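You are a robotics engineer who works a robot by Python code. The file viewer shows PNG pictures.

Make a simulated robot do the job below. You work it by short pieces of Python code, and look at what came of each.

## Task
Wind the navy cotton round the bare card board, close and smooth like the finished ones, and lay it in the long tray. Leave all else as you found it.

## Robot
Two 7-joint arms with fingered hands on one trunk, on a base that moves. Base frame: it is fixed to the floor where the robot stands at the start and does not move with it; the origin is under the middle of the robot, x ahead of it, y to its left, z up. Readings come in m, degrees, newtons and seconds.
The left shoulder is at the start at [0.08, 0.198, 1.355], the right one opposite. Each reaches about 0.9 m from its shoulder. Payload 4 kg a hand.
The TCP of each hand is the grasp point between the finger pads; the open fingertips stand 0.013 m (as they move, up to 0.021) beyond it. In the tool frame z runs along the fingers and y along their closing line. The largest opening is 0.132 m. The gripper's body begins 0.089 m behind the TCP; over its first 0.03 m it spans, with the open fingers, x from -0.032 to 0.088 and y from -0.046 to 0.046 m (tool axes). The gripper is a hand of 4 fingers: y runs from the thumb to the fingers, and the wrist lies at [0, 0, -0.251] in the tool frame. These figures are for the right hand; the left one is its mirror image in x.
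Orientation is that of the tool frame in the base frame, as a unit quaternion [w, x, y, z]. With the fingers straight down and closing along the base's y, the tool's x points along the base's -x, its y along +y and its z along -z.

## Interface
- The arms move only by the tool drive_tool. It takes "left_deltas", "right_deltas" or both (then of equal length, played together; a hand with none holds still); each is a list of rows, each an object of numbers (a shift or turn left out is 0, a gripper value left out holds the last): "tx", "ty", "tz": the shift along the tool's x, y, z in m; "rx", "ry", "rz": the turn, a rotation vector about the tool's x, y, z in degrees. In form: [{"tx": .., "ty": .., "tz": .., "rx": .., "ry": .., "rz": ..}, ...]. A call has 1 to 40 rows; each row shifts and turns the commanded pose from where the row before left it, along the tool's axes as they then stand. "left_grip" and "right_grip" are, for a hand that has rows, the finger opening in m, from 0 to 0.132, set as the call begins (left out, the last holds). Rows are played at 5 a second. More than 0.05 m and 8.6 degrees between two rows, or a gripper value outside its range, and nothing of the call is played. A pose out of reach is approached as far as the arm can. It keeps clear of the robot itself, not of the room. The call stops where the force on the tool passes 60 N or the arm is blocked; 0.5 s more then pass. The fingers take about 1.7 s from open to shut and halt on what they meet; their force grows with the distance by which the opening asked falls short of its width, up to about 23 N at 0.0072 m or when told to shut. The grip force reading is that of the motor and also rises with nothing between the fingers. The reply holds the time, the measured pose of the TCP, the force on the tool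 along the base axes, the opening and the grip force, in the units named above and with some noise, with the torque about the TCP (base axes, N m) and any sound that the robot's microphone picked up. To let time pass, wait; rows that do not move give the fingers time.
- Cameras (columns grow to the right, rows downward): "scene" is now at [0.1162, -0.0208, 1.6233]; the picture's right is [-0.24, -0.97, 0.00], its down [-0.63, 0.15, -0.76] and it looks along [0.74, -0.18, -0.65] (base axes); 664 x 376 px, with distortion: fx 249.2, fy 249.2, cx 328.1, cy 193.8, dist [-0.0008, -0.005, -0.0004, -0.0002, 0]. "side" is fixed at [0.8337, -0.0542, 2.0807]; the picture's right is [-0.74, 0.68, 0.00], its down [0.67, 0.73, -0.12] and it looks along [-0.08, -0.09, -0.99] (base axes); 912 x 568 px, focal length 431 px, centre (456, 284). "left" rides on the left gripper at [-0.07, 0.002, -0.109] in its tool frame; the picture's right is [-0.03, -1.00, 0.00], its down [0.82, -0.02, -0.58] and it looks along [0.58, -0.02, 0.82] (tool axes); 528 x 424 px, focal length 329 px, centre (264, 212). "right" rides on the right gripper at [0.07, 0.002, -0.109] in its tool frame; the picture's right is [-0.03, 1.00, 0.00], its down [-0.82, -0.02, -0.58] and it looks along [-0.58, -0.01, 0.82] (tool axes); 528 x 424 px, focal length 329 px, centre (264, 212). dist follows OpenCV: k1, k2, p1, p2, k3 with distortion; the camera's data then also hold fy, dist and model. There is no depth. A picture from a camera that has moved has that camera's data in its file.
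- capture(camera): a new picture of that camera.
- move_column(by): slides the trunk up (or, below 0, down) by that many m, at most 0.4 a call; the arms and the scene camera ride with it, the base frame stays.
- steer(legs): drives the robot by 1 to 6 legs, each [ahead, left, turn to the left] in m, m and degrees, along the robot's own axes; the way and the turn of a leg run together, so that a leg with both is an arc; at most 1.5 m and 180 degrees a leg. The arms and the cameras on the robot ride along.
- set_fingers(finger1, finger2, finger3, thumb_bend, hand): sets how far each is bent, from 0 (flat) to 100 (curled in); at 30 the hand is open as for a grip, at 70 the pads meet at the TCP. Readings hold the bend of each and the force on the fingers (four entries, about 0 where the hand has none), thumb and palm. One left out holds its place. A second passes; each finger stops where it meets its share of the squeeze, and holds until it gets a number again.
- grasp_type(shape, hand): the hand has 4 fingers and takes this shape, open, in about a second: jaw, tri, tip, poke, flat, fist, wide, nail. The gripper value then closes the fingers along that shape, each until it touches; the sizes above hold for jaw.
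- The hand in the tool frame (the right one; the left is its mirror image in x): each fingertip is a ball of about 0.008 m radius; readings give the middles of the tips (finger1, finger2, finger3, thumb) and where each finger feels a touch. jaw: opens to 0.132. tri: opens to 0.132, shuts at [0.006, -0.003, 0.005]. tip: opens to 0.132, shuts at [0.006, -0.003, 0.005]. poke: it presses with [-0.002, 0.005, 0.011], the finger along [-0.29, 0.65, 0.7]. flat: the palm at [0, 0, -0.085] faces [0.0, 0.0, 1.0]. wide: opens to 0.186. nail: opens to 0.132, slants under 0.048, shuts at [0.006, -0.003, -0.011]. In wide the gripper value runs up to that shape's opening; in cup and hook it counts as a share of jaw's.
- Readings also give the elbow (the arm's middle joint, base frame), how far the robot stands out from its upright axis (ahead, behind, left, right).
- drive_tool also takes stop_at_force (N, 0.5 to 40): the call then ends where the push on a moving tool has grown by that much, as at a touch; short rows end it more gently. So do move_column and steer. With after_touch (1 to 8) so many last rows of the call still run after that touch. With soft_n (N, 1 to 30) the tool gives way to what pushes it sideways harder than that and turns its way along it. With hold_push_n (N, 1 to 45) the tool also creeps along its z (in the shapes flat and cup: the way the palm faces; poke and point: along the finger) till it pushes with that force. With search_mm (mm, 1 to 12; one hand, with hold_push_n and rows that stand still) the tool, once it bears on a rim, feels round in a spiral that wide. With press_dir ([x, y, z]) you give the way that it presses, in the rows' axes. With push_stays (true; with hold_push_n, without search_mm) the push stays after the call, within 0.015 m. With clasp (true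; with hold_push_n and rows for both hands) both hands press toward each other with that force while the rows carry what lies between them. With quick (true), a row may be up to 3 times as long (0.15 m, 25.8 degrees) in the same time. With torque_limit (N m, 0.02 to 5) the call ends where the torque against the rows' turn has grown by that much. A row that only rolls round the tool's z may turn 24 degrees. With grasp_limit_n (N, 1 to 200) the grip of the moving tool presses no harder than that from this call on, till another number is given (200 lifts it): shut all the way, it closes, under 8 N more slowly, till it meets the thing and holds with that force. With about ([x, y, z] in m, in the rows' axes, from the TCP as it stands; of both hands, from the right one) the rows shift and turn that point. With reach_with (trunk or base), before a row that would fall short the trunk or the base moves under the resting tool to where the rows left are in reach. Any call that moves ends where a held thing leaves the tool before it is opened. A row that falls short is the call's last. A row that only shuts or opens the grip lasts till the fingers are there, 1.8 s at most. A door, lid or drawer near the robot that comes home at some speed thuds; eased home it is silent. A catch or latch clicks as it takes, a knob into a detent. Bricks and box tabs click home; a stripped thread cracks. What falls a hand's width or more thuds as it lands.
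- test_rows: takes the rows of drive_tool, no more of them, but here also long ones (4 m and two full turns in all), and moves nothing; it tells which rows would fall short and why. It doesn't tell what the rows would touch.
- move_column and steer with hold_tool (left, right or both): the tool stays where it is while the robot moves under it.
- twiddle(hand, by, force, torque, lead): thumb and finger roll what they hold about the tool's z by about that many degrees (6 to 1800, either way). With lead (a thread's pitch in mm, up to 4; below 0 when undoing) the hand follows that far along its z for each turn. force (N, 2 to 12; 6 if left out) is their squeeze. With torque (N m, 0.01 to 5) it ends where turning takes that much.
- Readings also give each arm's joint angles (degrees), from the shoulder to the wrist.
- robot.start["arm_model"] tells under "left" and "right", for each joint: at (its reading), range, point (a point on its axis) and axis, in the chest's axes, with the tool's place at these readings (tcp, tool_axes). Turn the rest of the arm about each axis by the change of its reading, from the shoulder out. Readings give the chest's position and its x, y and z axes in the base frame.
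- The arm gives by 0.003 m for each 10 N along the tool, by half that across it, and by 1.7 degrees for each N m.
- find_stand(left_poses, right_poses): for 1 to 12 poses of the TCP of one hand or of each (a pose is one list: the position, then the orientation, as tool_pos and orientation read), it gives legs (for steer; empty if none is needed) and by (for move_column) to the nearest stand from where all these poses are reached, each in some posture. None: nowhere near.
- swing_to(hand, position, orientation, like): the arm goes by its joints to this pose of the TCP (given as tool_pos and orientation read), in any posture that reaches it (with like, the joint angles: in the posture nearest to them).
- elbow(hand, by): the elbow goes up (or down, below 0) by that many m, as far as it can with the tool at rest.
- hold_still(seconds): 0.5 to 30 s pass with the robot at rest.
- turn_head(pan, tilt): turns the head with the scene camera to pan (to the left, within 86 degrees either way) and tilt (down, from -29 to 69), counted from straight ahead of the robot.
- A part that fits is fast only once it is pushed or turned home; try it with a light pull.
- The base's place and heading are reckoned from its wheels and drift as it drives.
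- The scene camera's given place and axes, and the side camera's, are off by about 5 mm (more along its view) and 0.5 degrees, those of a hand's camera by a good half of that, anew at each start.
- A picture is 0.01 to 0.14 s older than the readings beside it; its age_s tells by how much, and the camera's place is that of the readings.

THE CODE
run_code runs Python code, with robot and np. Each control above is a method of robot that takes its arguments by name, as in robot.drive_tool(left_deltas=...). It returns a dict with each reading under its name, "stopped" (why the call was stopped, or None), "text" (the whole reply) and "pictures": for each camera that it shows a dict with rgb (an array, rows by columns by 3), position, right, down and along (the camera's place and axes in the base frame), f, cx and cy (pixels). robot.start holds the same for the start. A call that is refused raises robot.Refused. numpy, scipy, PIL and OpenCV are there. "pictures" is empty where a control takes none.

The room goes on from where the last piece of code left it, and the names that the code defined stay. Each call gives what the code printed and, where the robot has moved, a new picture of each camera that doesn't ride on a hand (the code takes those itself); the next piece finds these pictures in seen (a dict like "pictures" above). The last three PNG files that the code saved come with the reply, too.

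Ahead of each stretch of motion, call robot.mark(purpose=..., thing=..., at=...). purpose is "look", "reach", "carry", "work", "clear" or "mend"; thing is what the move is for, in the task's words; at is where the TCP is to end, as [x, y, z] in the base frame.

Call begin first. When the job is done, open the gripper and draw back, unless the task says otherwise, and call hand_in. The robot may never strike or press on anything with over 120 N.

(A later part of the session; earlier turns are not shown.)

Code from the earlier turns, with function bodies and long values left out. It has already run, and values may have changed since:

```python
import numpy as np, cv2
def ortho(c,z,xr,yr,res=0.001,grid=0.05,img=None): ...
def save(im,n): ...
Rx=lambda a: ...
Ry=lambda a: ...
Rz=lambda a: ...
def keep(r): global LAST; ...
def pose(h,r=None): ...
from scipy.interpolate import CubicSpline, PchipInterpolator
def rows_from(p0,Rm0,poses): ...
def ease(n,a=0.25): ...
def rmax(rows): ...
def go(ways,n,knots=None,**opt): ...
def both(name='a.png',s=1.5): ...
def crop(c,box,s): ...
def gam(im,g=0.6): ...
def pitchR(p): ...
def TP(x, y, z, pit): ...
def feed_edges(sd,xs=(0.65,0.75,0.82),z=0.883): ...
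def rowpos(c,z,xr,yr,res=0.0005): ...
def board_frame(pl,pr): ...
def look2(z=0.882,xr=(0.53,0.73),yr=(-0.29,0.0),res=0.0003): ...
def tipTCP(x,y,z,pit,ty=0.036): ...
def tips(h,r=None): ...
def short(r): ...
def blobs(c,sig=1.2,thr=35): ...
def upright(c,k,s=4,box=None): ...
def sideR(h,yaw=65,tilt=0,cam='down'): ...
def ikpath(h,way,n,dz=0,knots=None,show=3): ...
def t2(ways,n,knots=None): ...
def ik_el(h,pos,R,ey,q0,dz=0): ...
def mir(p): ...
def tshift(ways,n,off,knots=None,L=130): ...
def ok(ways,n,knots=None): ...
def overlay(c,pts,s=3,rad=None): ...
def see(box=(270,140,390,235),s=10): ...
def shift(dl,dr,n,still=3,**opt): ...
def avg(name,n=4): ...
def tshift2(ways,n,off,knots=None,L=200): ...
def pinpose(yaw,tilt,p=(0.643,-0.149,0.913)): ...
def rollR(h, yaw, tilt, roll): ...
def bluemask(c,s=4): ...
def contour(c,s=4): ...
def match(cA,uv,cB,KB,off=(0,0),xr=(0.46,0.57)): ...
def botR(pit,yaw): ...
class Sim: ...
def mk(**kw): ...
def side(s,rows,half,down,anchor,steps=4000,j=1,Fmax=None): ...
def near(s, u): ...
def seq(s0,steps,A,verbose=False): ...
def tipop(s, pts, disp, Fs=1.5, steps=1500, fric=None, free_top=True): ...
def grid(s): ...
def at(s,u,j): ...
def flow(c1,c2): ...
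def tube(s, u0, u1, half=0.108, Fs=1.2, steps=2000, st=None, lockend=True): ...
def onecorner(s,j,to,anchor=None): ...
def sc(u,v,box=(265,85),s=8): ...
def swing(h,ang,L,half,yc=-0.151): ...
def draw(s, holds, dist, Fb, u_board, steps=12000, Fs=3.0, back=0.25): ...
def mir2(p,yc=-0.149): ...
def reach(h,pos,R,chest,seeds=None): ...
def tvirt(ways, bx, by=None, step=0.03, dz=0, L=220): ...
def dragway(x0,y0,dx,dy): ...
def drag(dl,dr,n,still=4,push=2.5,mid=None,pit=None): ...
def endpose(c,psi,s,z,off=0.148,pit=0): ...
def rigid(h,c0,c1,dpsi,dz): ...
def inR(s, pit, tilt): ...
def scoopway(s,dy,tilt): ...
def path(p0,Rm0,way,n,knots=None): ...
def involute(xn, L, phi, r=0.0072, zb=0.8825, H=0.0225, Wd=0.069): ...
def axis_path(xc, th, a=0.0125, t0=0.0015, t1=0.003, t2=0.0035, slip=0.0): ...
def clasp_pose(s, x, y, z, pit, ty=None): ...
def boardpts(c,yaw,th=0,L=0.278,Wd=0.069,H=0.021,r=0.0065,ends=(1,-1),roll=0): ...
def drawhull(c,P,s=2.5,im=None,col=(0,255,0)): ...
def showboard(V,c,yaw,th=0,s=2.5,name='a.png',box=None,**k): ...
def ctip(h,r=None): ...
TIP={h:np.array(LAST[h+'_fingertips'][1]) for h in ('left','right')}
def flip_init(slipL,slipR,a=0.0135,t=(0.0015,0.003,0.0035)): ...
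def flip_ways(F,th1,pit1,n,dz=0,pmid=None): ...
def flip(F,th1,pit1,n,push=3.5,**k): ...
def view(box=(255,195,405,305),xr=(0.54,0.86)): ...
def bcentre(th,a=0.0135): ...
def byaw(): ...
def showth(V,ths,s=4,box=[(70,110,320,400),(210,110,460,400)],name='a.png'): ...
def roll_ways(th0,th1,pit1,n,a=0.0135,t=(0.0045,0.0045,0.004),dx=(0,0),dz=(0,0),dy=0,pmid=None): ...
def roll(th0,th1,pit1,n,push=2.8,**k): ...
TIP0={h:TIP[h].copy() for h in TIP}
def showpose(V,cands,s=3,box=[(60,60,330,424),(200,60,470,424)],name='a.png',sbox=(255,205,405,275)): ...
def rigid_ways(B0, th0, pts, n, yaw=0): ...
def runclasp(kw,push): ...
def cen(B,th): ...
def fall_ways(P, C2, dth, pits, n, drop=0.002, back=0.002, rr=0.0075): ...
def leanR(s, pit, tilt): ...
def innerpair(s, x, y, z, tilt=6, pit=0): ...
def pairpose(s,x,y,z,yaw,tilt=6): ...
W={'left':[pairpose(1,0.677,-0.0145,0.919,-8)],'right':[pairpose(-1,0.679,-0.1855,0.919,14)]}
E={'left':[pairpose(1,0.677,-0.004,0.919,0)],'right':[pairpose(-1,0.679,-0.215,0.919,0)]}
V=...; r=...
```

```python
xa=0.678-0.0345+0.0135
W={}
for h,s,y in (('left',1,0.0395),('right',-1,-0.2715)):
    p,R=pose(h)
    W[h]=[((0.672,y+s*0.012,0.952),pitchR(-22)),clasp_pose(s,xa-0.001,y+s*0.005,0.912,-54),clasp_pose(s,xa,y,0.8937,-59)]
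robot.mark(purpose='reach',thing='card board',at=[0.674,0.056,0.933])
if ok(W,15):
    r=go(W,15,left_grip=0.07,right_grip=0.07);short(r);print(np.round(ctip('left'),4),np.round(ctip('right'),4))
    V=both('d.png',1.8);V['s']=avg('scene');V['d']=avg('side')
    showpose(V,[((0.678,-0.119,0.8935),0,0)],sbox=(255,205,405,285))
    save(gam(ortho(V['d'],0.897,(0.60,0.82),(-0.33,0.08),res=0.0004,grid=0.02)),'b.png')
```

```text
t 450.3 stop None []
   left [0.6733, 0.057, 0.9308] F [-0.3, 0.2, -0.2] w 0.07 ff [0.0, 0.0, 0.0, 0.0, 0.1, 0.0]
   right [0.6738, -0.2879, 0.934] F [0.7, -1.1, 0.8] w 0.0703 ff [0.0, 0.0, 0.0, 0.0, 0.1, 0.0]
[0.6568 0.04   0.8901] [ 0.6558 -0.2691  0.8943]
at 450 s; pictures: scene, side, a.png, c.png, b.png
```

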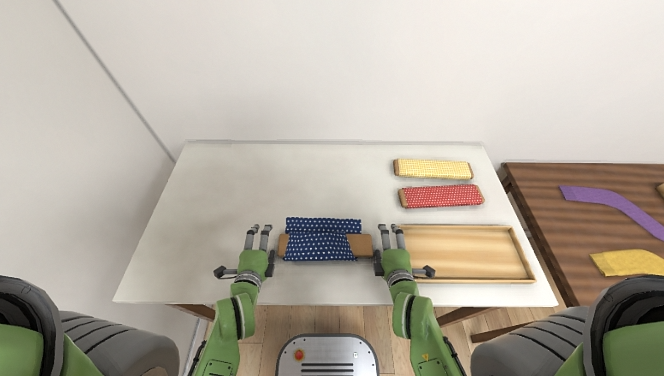

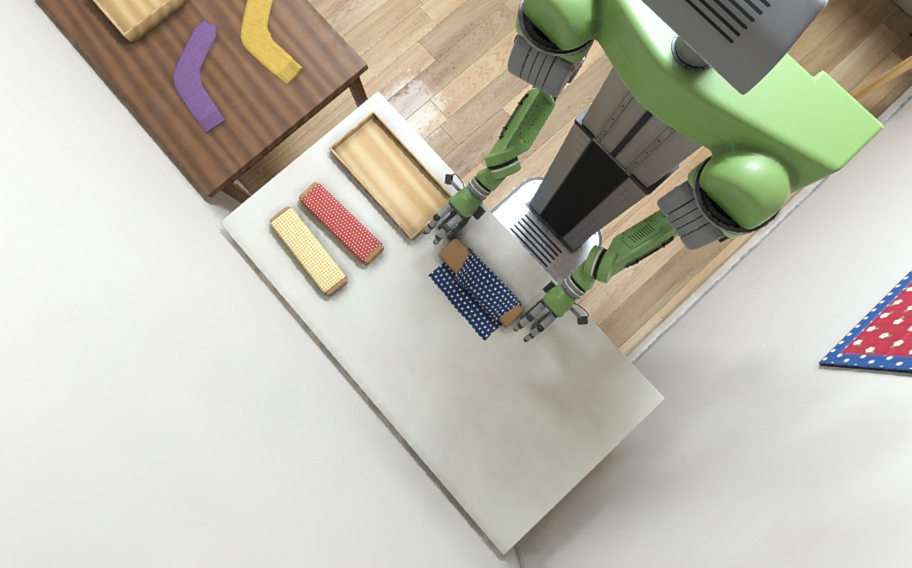

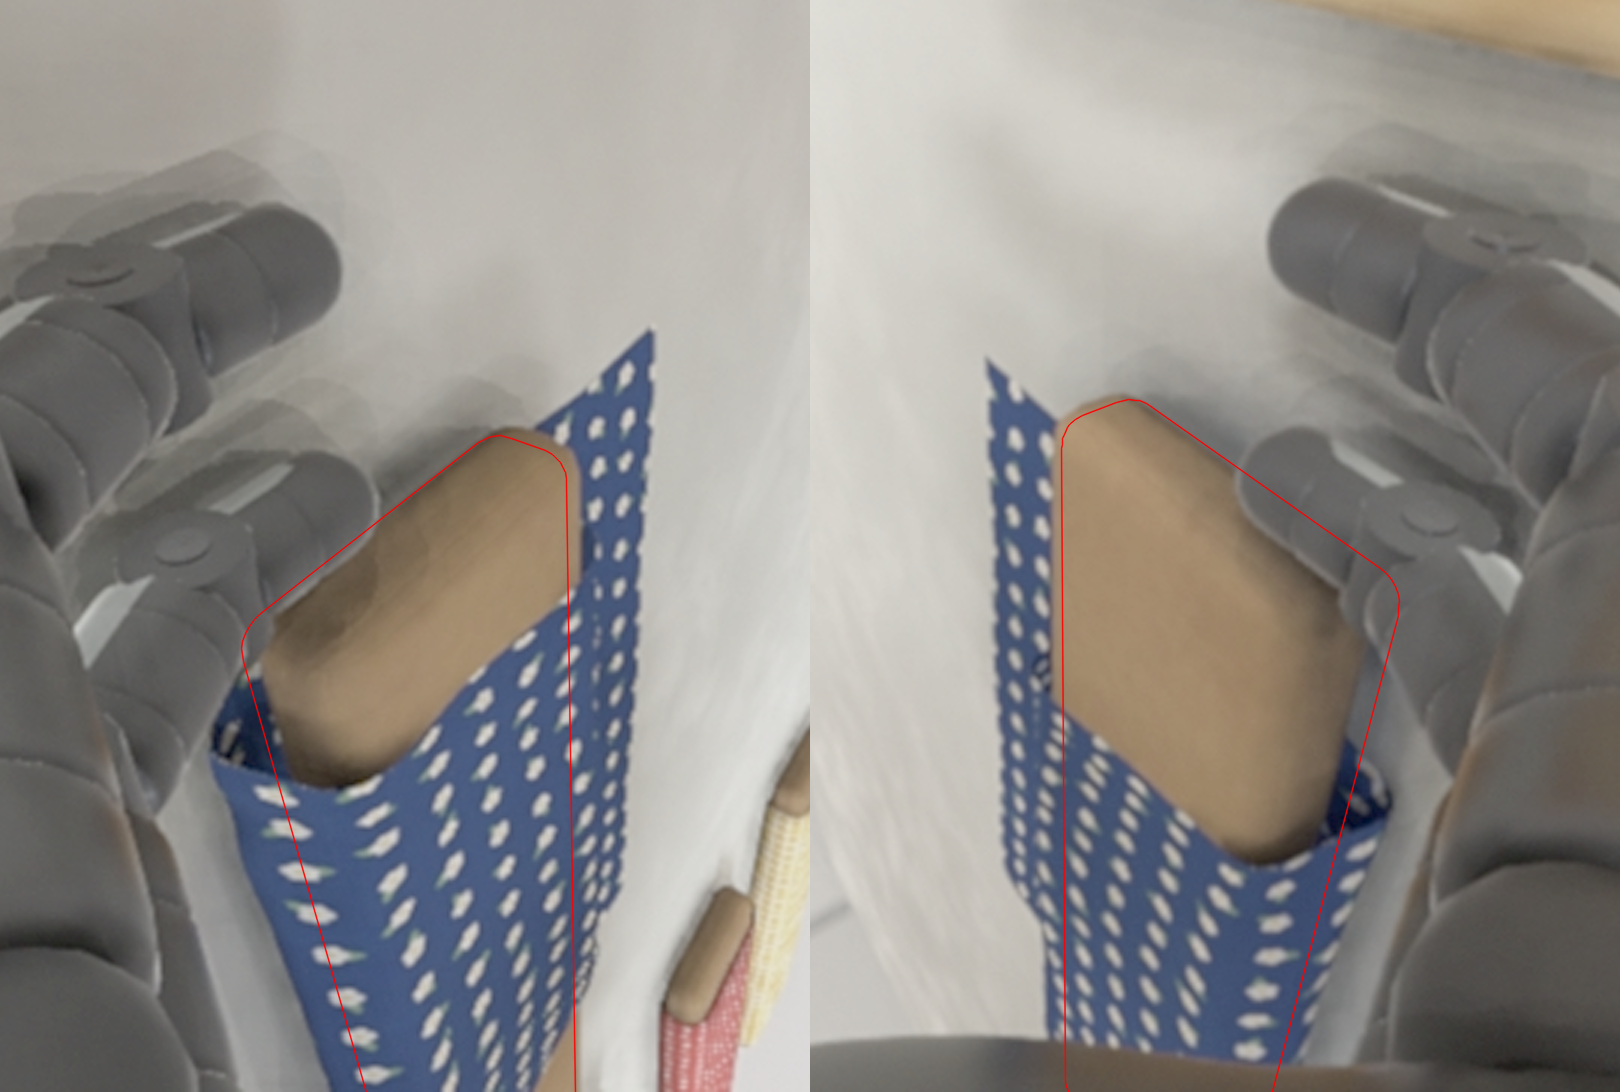

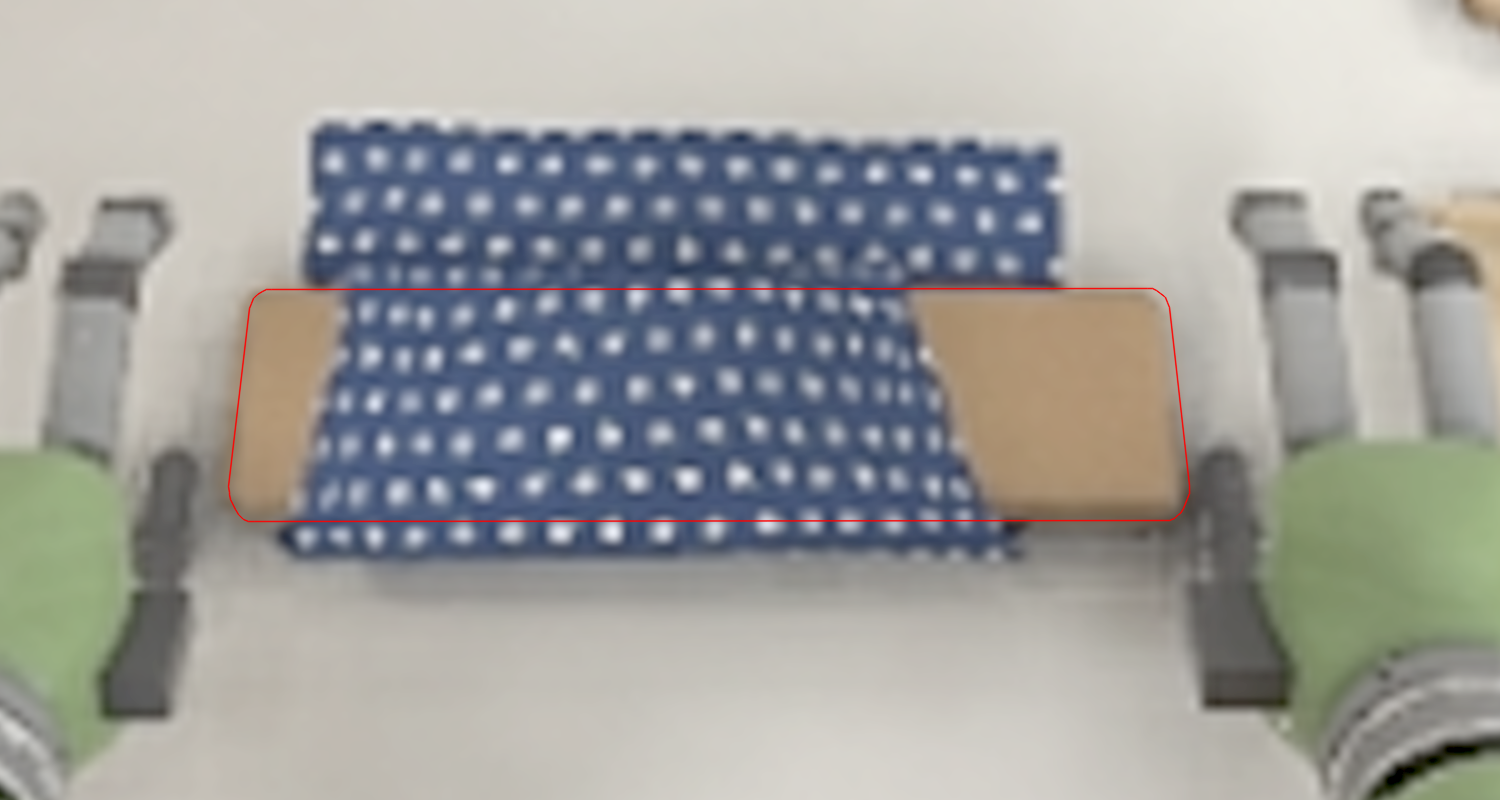

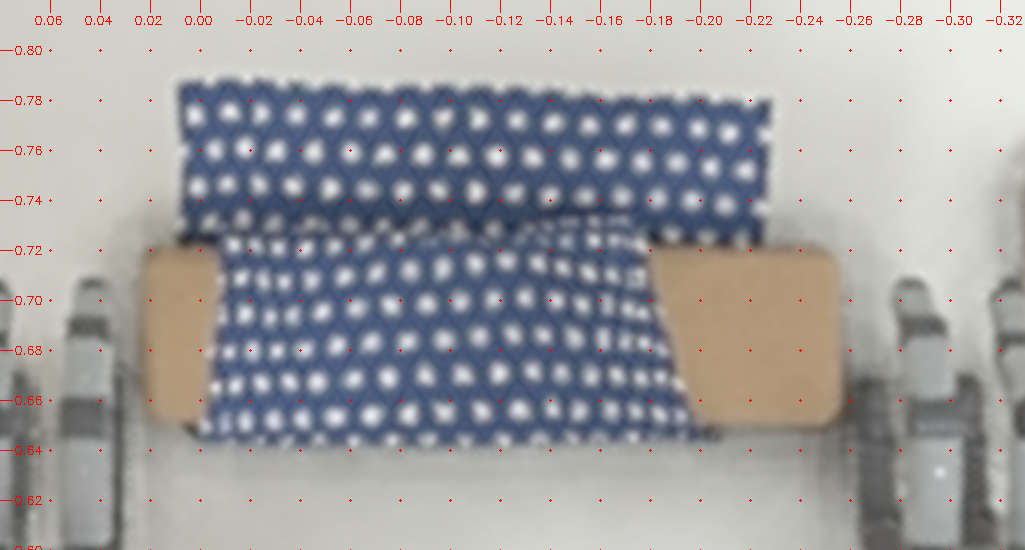

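```python
r=shift((0.002,-0.002,0.0033),(0.003,0.0075,-0.0003),5,still=0);short(r);print(np.round(ctip('left'),4),np.round(ctip('right'),4))
r=keep(robot.drive_tool(left_deltas=[{}]*5,right_deltas=[{}]*5,clasp=True,hold_push_n=2.4));short(r)
print(np.round(ctip('left'),4),np.round(ctip('right'),4),r['left_touch'],r['right_touch'])
V=view(box=(255,205,405,285),xr=(0.60,0.82))
```

```text
t 451.6 stop None []
   left [0.6767, 0.056, 0.9352] F [0.6, -0.5, -0.3] w 0.07 ff [0.1, 0.0, 0.0, 0.0, 0.1, 0.1]
   right [0.6766, -0.2831, 0.9329] F [-0.1, -0.3, -0.3] w 0.0703 ff [0.1, 0.2, 0.0, 0.0, 0.0, 0.1]
[0.6602 0.039  0.8945] [ 0.6586 -0.2643  0.8932]
t 453.2 stop None []
   left [0.6764, 0.0536, 0.936] F [0.2, 0.1, 0.3] w 0.07 ff [0.1, 0.1, 0.0, 0.1, 0.0, 0.1]
   right [0.6776, -0.2782, 0.9335] F [-0.4, -0.1, -0.1] w 0.0703 ff [0.1, 0.1, 0.0, 0.0, 0.0, 0.1]
Traceback (most recent call last):
  File "code152", line 3, in <module>
    print(np.round(ctip('left'),4),np.round(ctip('right'),4),r['left_touch'],r['right_touch'])
                                                             ~^^^^^^^^^^^^^^
KeyError: 'left_touch'
at 453 s; pictures: scene, side
```

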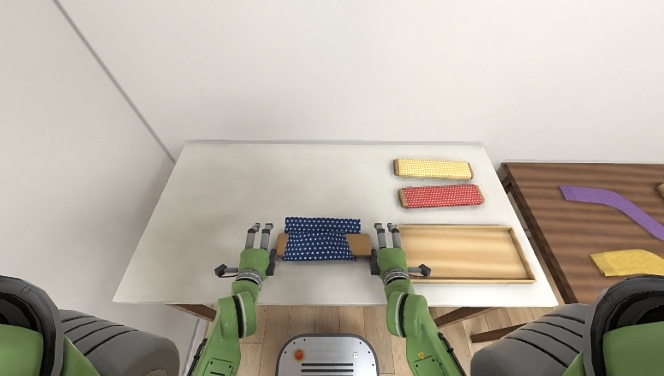

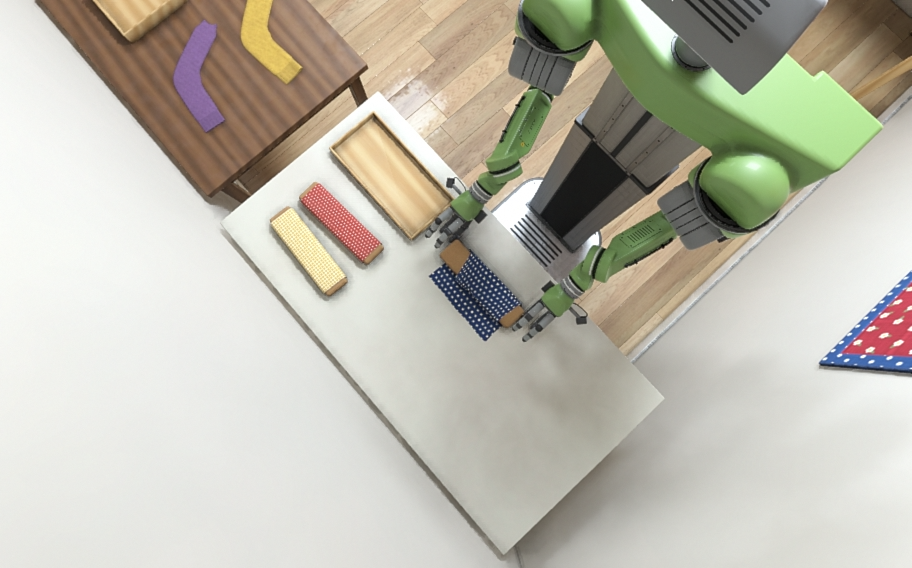

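```python
def runclasp(kw,push):
    t=robot.test_rows(**kw)['text']
    if 'every row is in reach' not in t: print([l[:260] for l in t.split('\n') if 'fingertips' not in l]);return None
    r=keep(robot.drive_tool(**kw,clasp=True,hold_push_n=push));short(r)
    print(np.round(ctip('left'),4),np.round(ctip('right'),4),r.get('left_touch'),r.get('right_touch'));return r
r=runclasp(dict(left_deltas=[{}]*4,right_deltas=[{}]*4),2.6)
if min(r['left_finger forces'][1],r['right_finger forces'][1])>1.3:
    robot.mark(purpose='work',thing='card board',at=[0.83,0.053,0.92])
    for h in TIP: TIP[h]=np.array([TIP0[h][0],0.0447,0.002])
    r=runclasp(roll_ways(0,34,-57,9,a=0.0105,t=(0.002,0.003,0.003),dx=(-0.001,-0.001)),2.3)
V=both('d.png',1.8);V['s']=avg('scene');V['d']=avg('side')
save(gam(crop(V['s'],(255,205,405,285),9)),'c.png')
showth(V,(16,22,28,34),name='b.png')
save(gam(ortho(V['d'],0.897,(0.60,0.82),(-0.33,0.08),res=0.0004,grid=0.02)),'a.png')
```

```text
t 454.5 stop None []
   left [0.6764, 0.0527, 0.9347] F [0.3, 2.7, 0.6] w 0.0699 ff [0.0, 3.3, 0.0, 0.1, 0.0, 0.1]
   right [0.6763, -0.2766, 0.9327] F [0.6, -3.4, -0.2] w 0.0703 ff [0.1, 3.5, 0.0, 0.0, 0.1, 0.0]
[0.6582 0.0351 0.8957] [ 0.6584 -0.258   0.8929] [None, [0.0252, 0.0454, -0.0007], None, None] [None, [-0.0254, 0.0468, -0.0009], None, None]
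t 456.8 stop None []
   left [0.6942, 0.0522, 0.9642] F [-0.2, 2.5, -0.5] w 0.0697 ff [0.1, 1.8, 0.0, 0.0, 0.0, 0.0]
   right [0.6926, -0.2786, 0.96] F [-0.6, -1.7, -1.0] w 0.0701 ff [0.0, 1.7, 0.1, 0.0, 0.0, 0.1]
[0.6744 0.0342 0.9264] [ 0.6738 -0.2601  0.9206] [None, [0.0249, 0.0459, -0.0011], None, None] [None, [-0.0251, 0.0474, -0.0015], None, None]
at 458 s; pictures: scene, side, c.png, b.png, a.png
```

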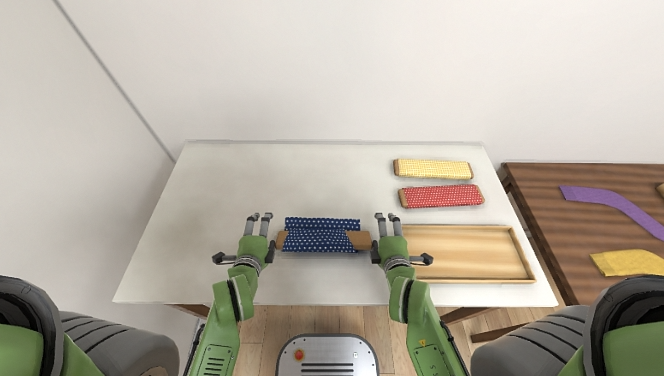

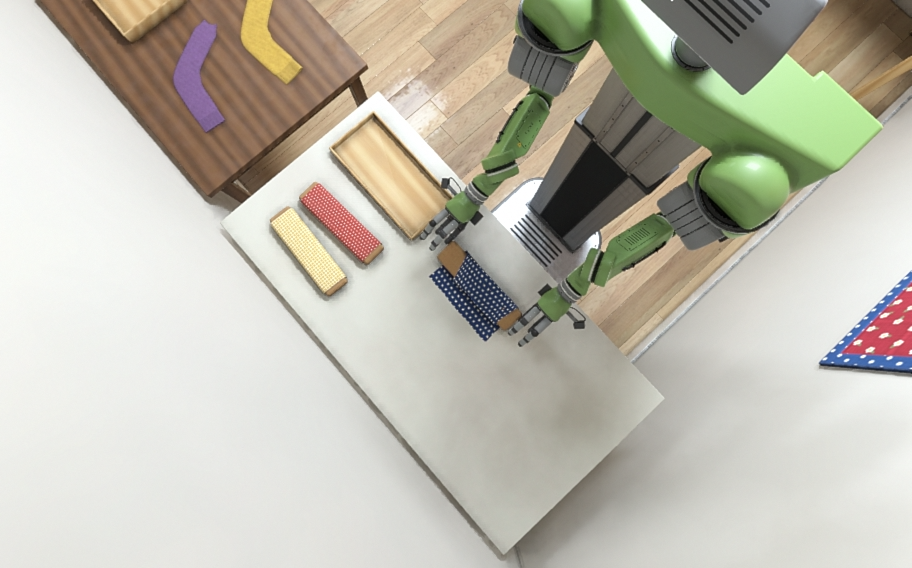

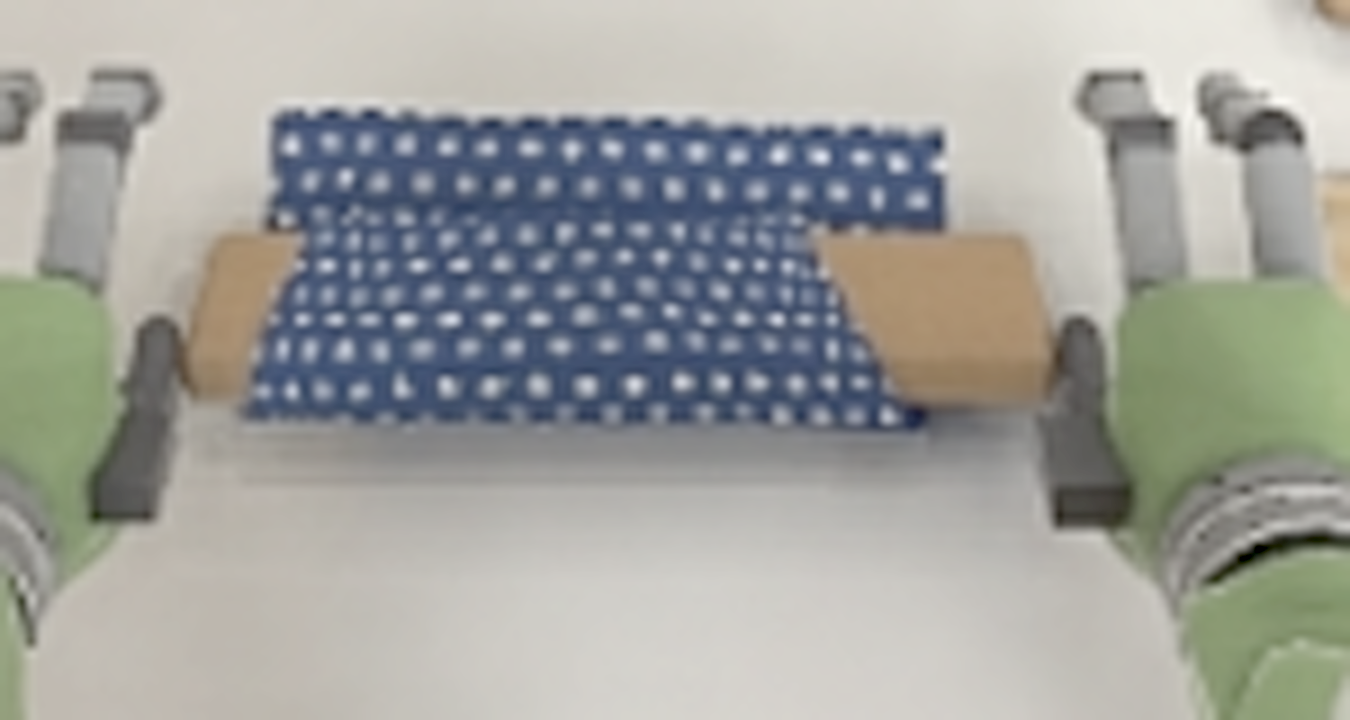

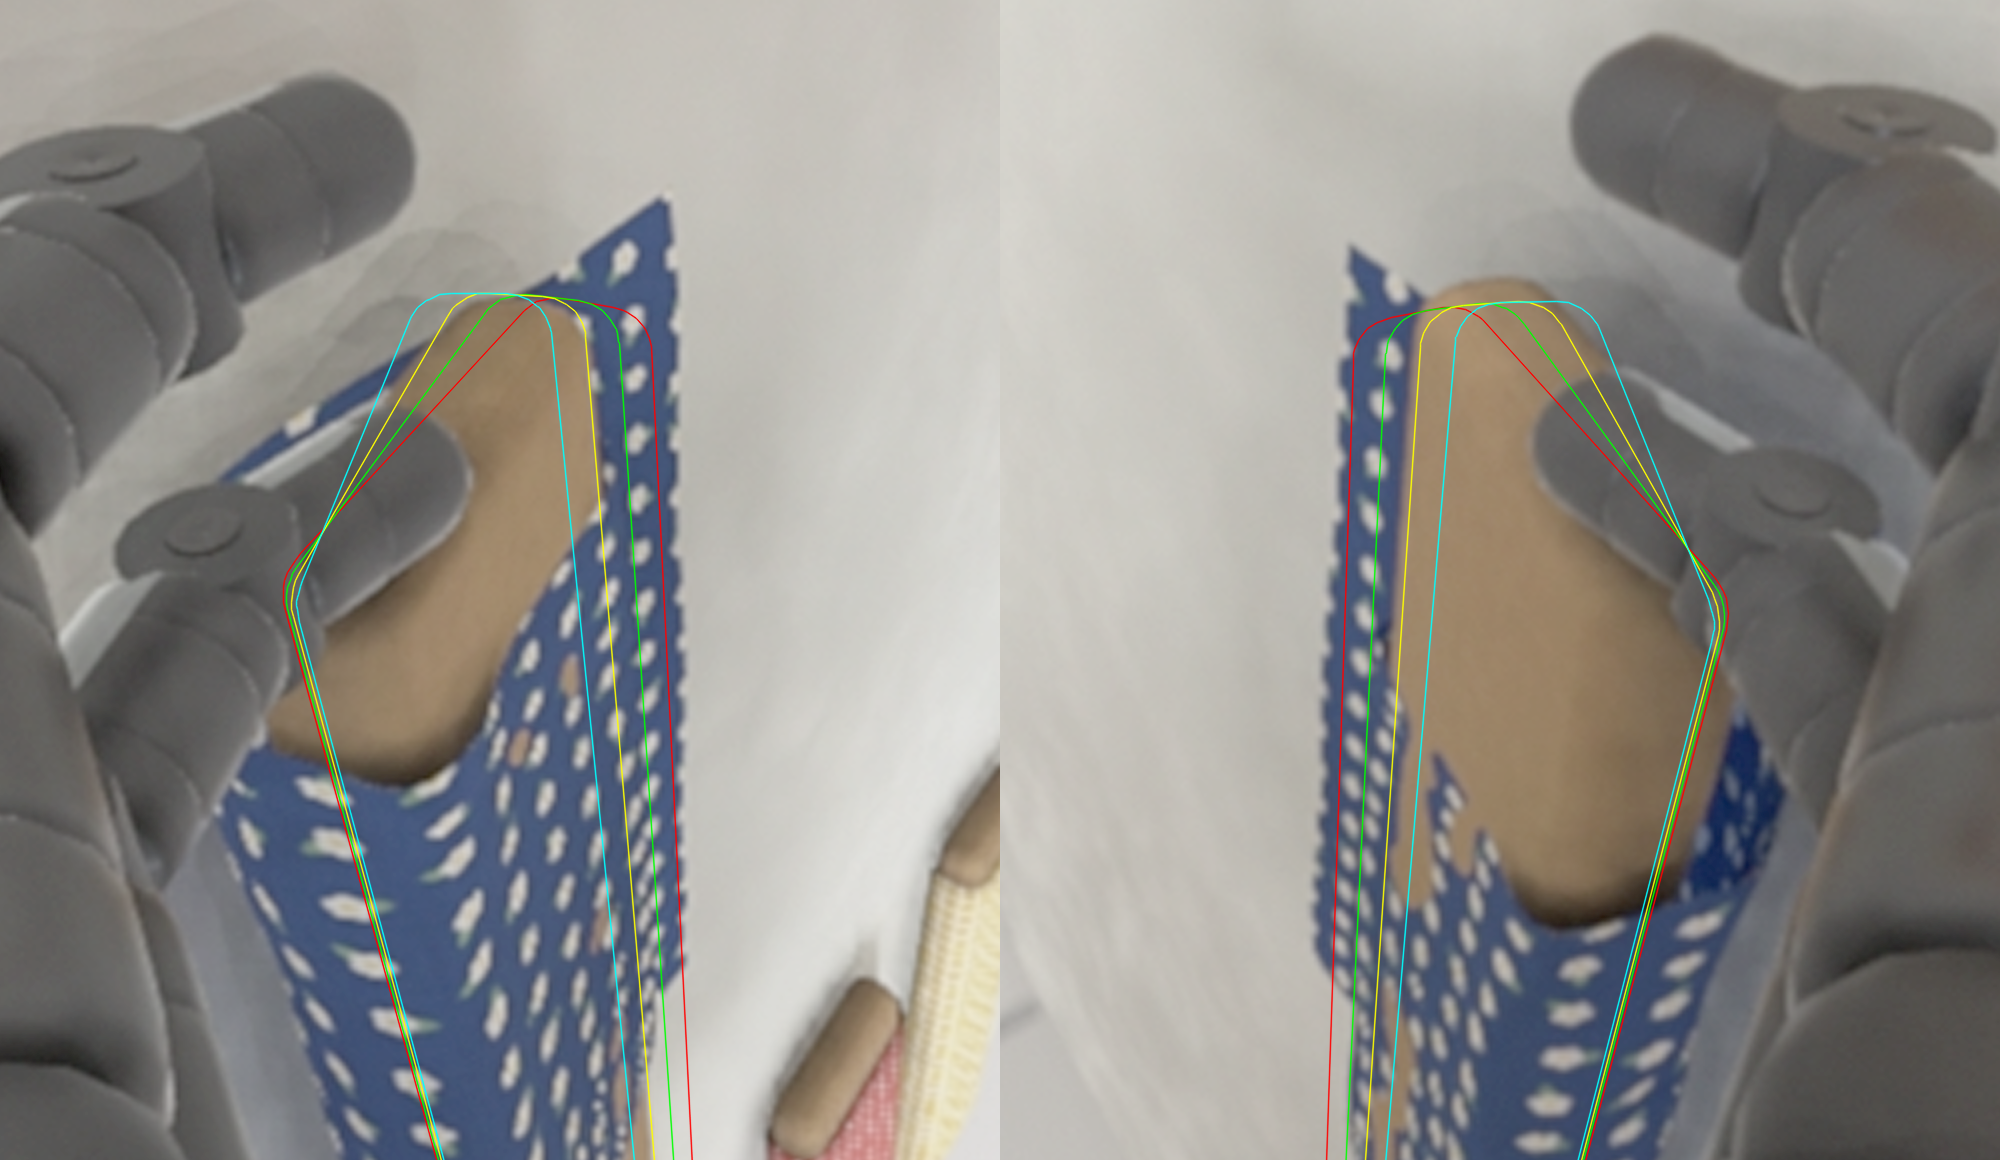

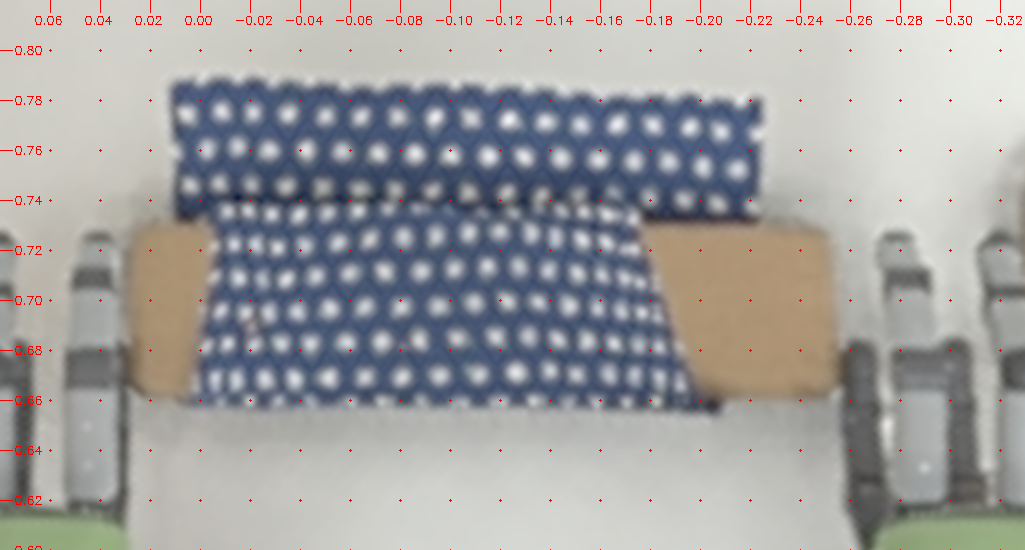

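```python
def rigid_ways2(B0s,th0,pts,n):
    kw={}
    for h in ('left','right'):
        p0,R0=pose(h);b0=np.array([B0s[h][0],p0[1],B0s[h][1]])
        T=[th0]+[q[2] for q in pts];fx=PchipInterpolator(T,[b0[0]]+[q[0] for q in pts]);fz=PchipInterpolator(T,[b0[2]]+[q[1] for q in pts]);ps=[]
        for u in np.clip(ease(n),0,1):
            th=th0+(T[-1]-th0)*u;Q=Ry(th-th0)
            ps.append((np.array([float(fx(th)),p0[1],float(fz(th))])+Q@(p0-b0),Q@R0))
        kw[h+'_deltas']=rows_from(p0,R0,ps)
    return kw
kw=rigid_ways2({'left':(0.7236,0.8986),'right':(0.723,0.8956)},27.5,[(0.7228,0.8905,47),(0.7228,0.888,62),(0.7236,0.8855,90),(0.7246,0.8877,116)],15)
print([rmax(v) for v in kw.values()])
r=runclasp(kw,2.7)
print(np.round(tips('left')[2:],4),np.round(tips('right')[2:],4))
V=both('d.png',1.8);V['s']=avg('scene');V['d']=avg('side')
def cen(B,th,y=-0.113): return (B[0]-0.0345*np.cos(np.radians(th)),y,B[1]+0.0345*np.sin(np.radians(th)))
showpose(V,[(cen((0.7246,0.8877),116),0,116)],sbox=(255,195,405,265))
```

```text
[(np.float64(0.009938240414826997), np.float64(7.483089064261577)), (np.float64(0.009842184907814612), np.float64(7.483089064261576))]
t 461.0 stop None []
   left [0.7909, 0.0521, 0.9164] F [0.0, 3.2, -0.7] w 0.0698 ff [0.0, 3.1, 0.0, 0.0, 0.0, 0.0]
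   right [0.7904, -0.2772, 0.9199] F [-0.5, -2.9, -0.7] w 0.07 ff [0.1, 3.1, 0.0, 0.0, 0.1, 0.0]
[0.7524 0.0338 0.9344] [ 0.7508 -0.2589  0.9384] [None, [0.025, 0.046, -0.0015], None, None] [None, [-0.025, 0.0459, -0.0007], None, None]
[[0.8243 0.033  0.8894]
 [0.8249 0.0703 0.889 ]] [[ 0.8239 -0.259   0.8925]
 [ 0.8243 -0.2952  0.8936]]
at 462 s; pictures: scene, side, a.png, c.png, b.png
```

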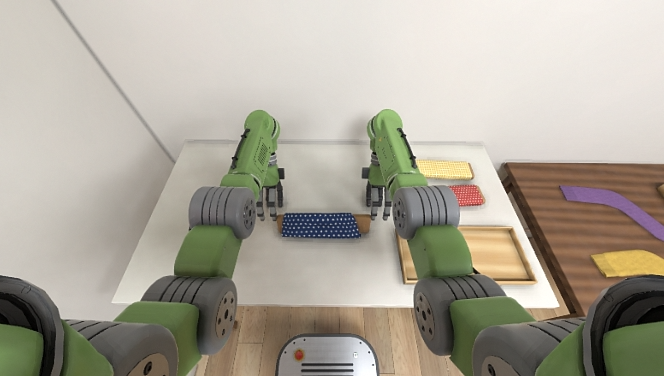

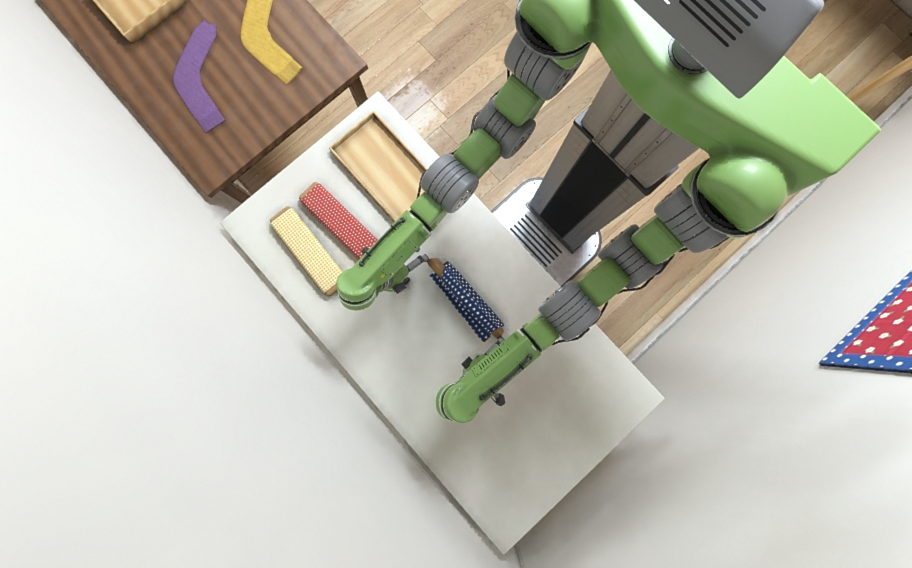

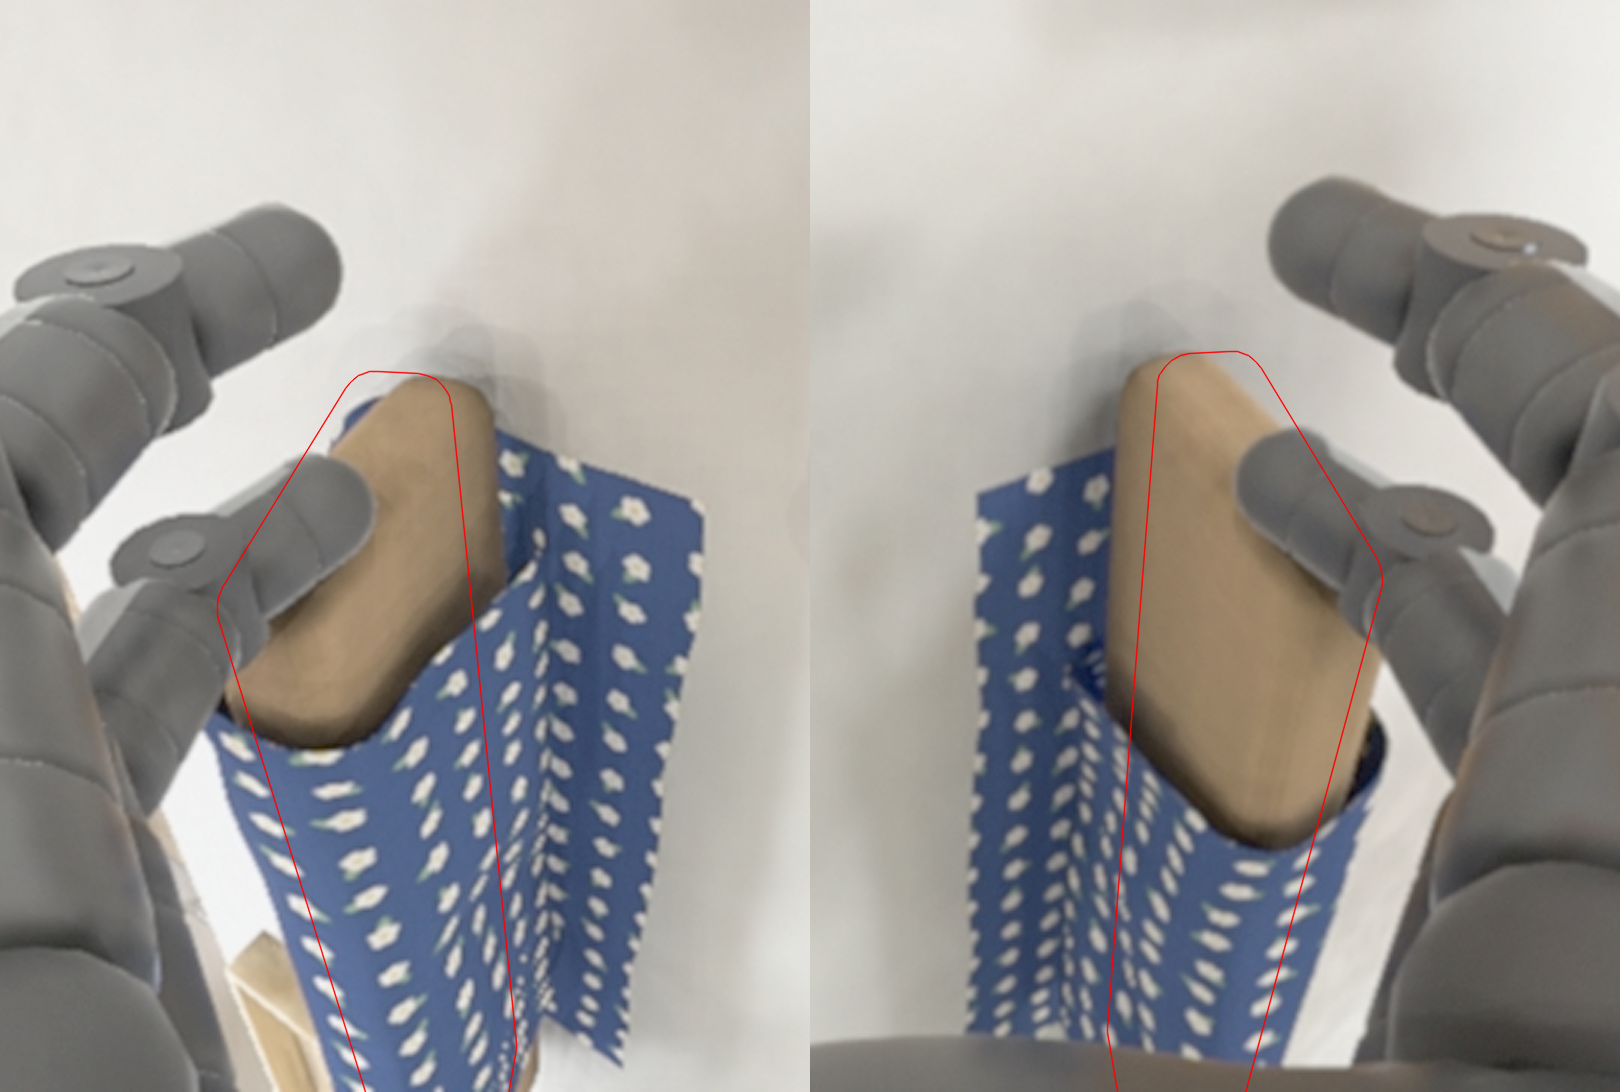

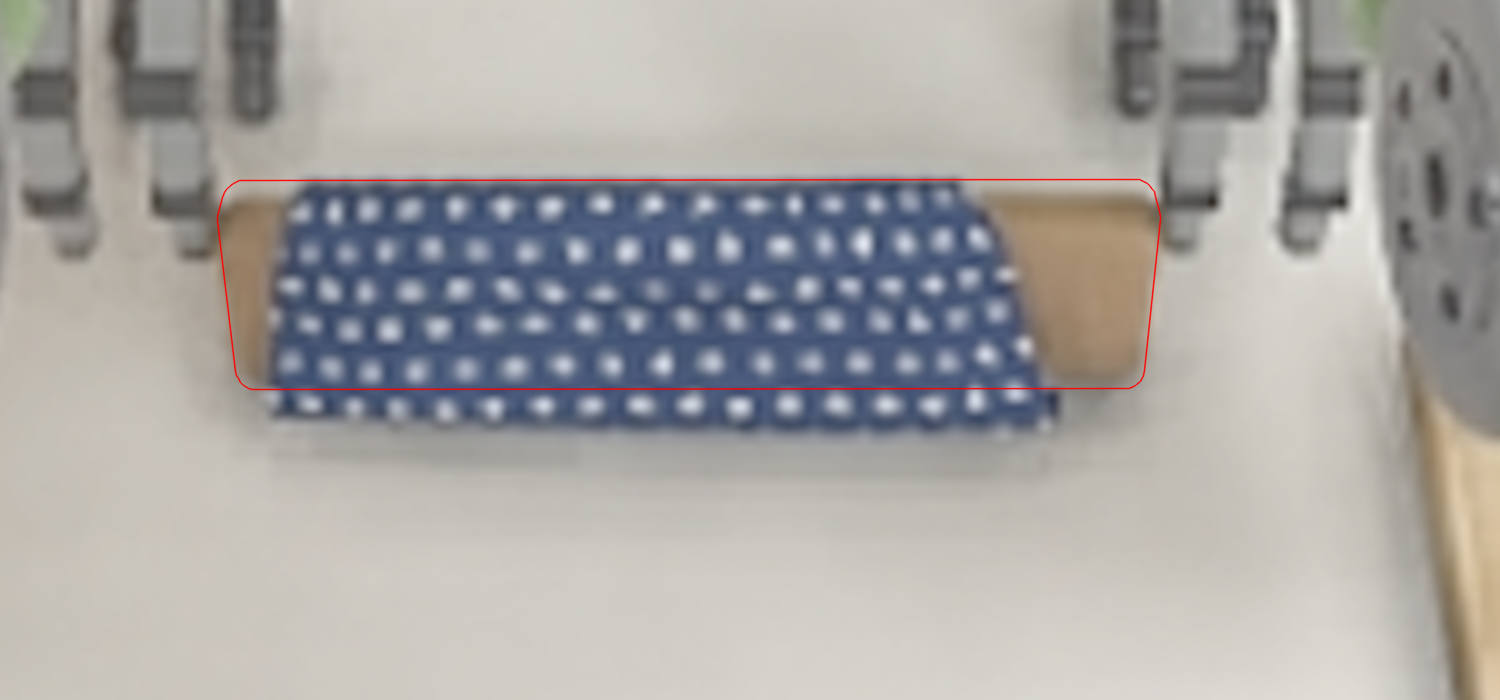

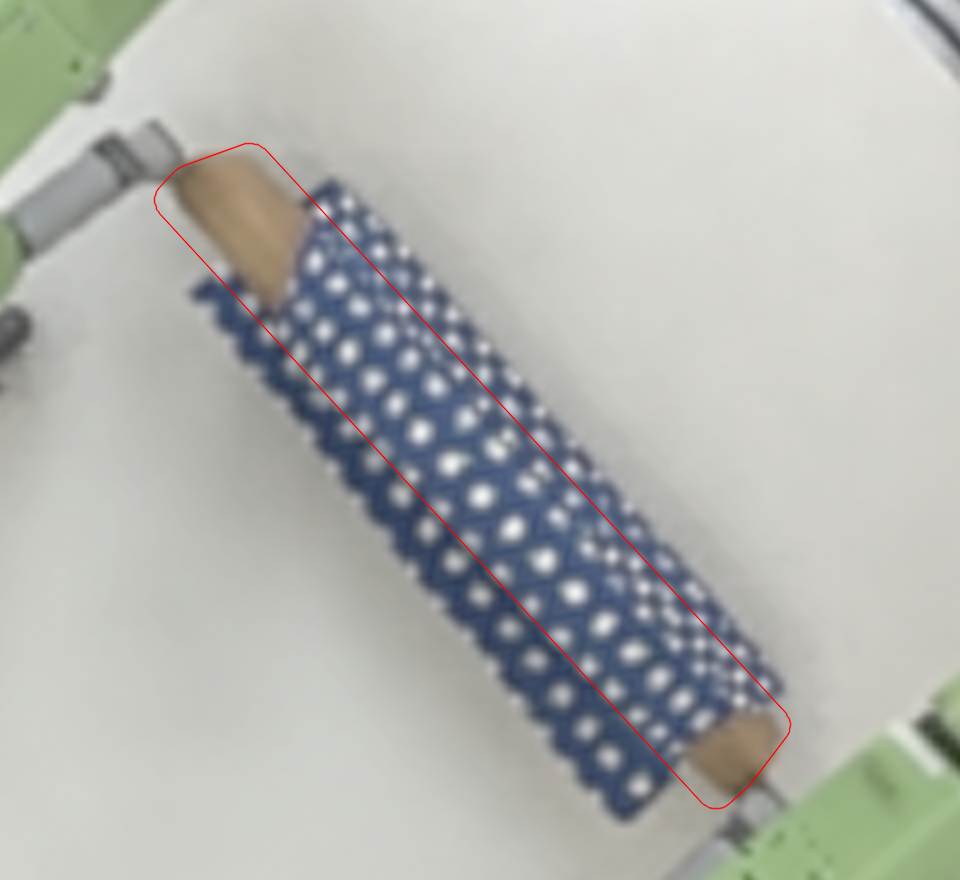

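```python
showpose(V,[((0.7412,-0.113,0.918),0,104),((0.7405,-0.113,0.917),0,109)],sbox=(255,195,405,265))
```

```text
at 462 s; pictures: a.png, c.png, b.png
```

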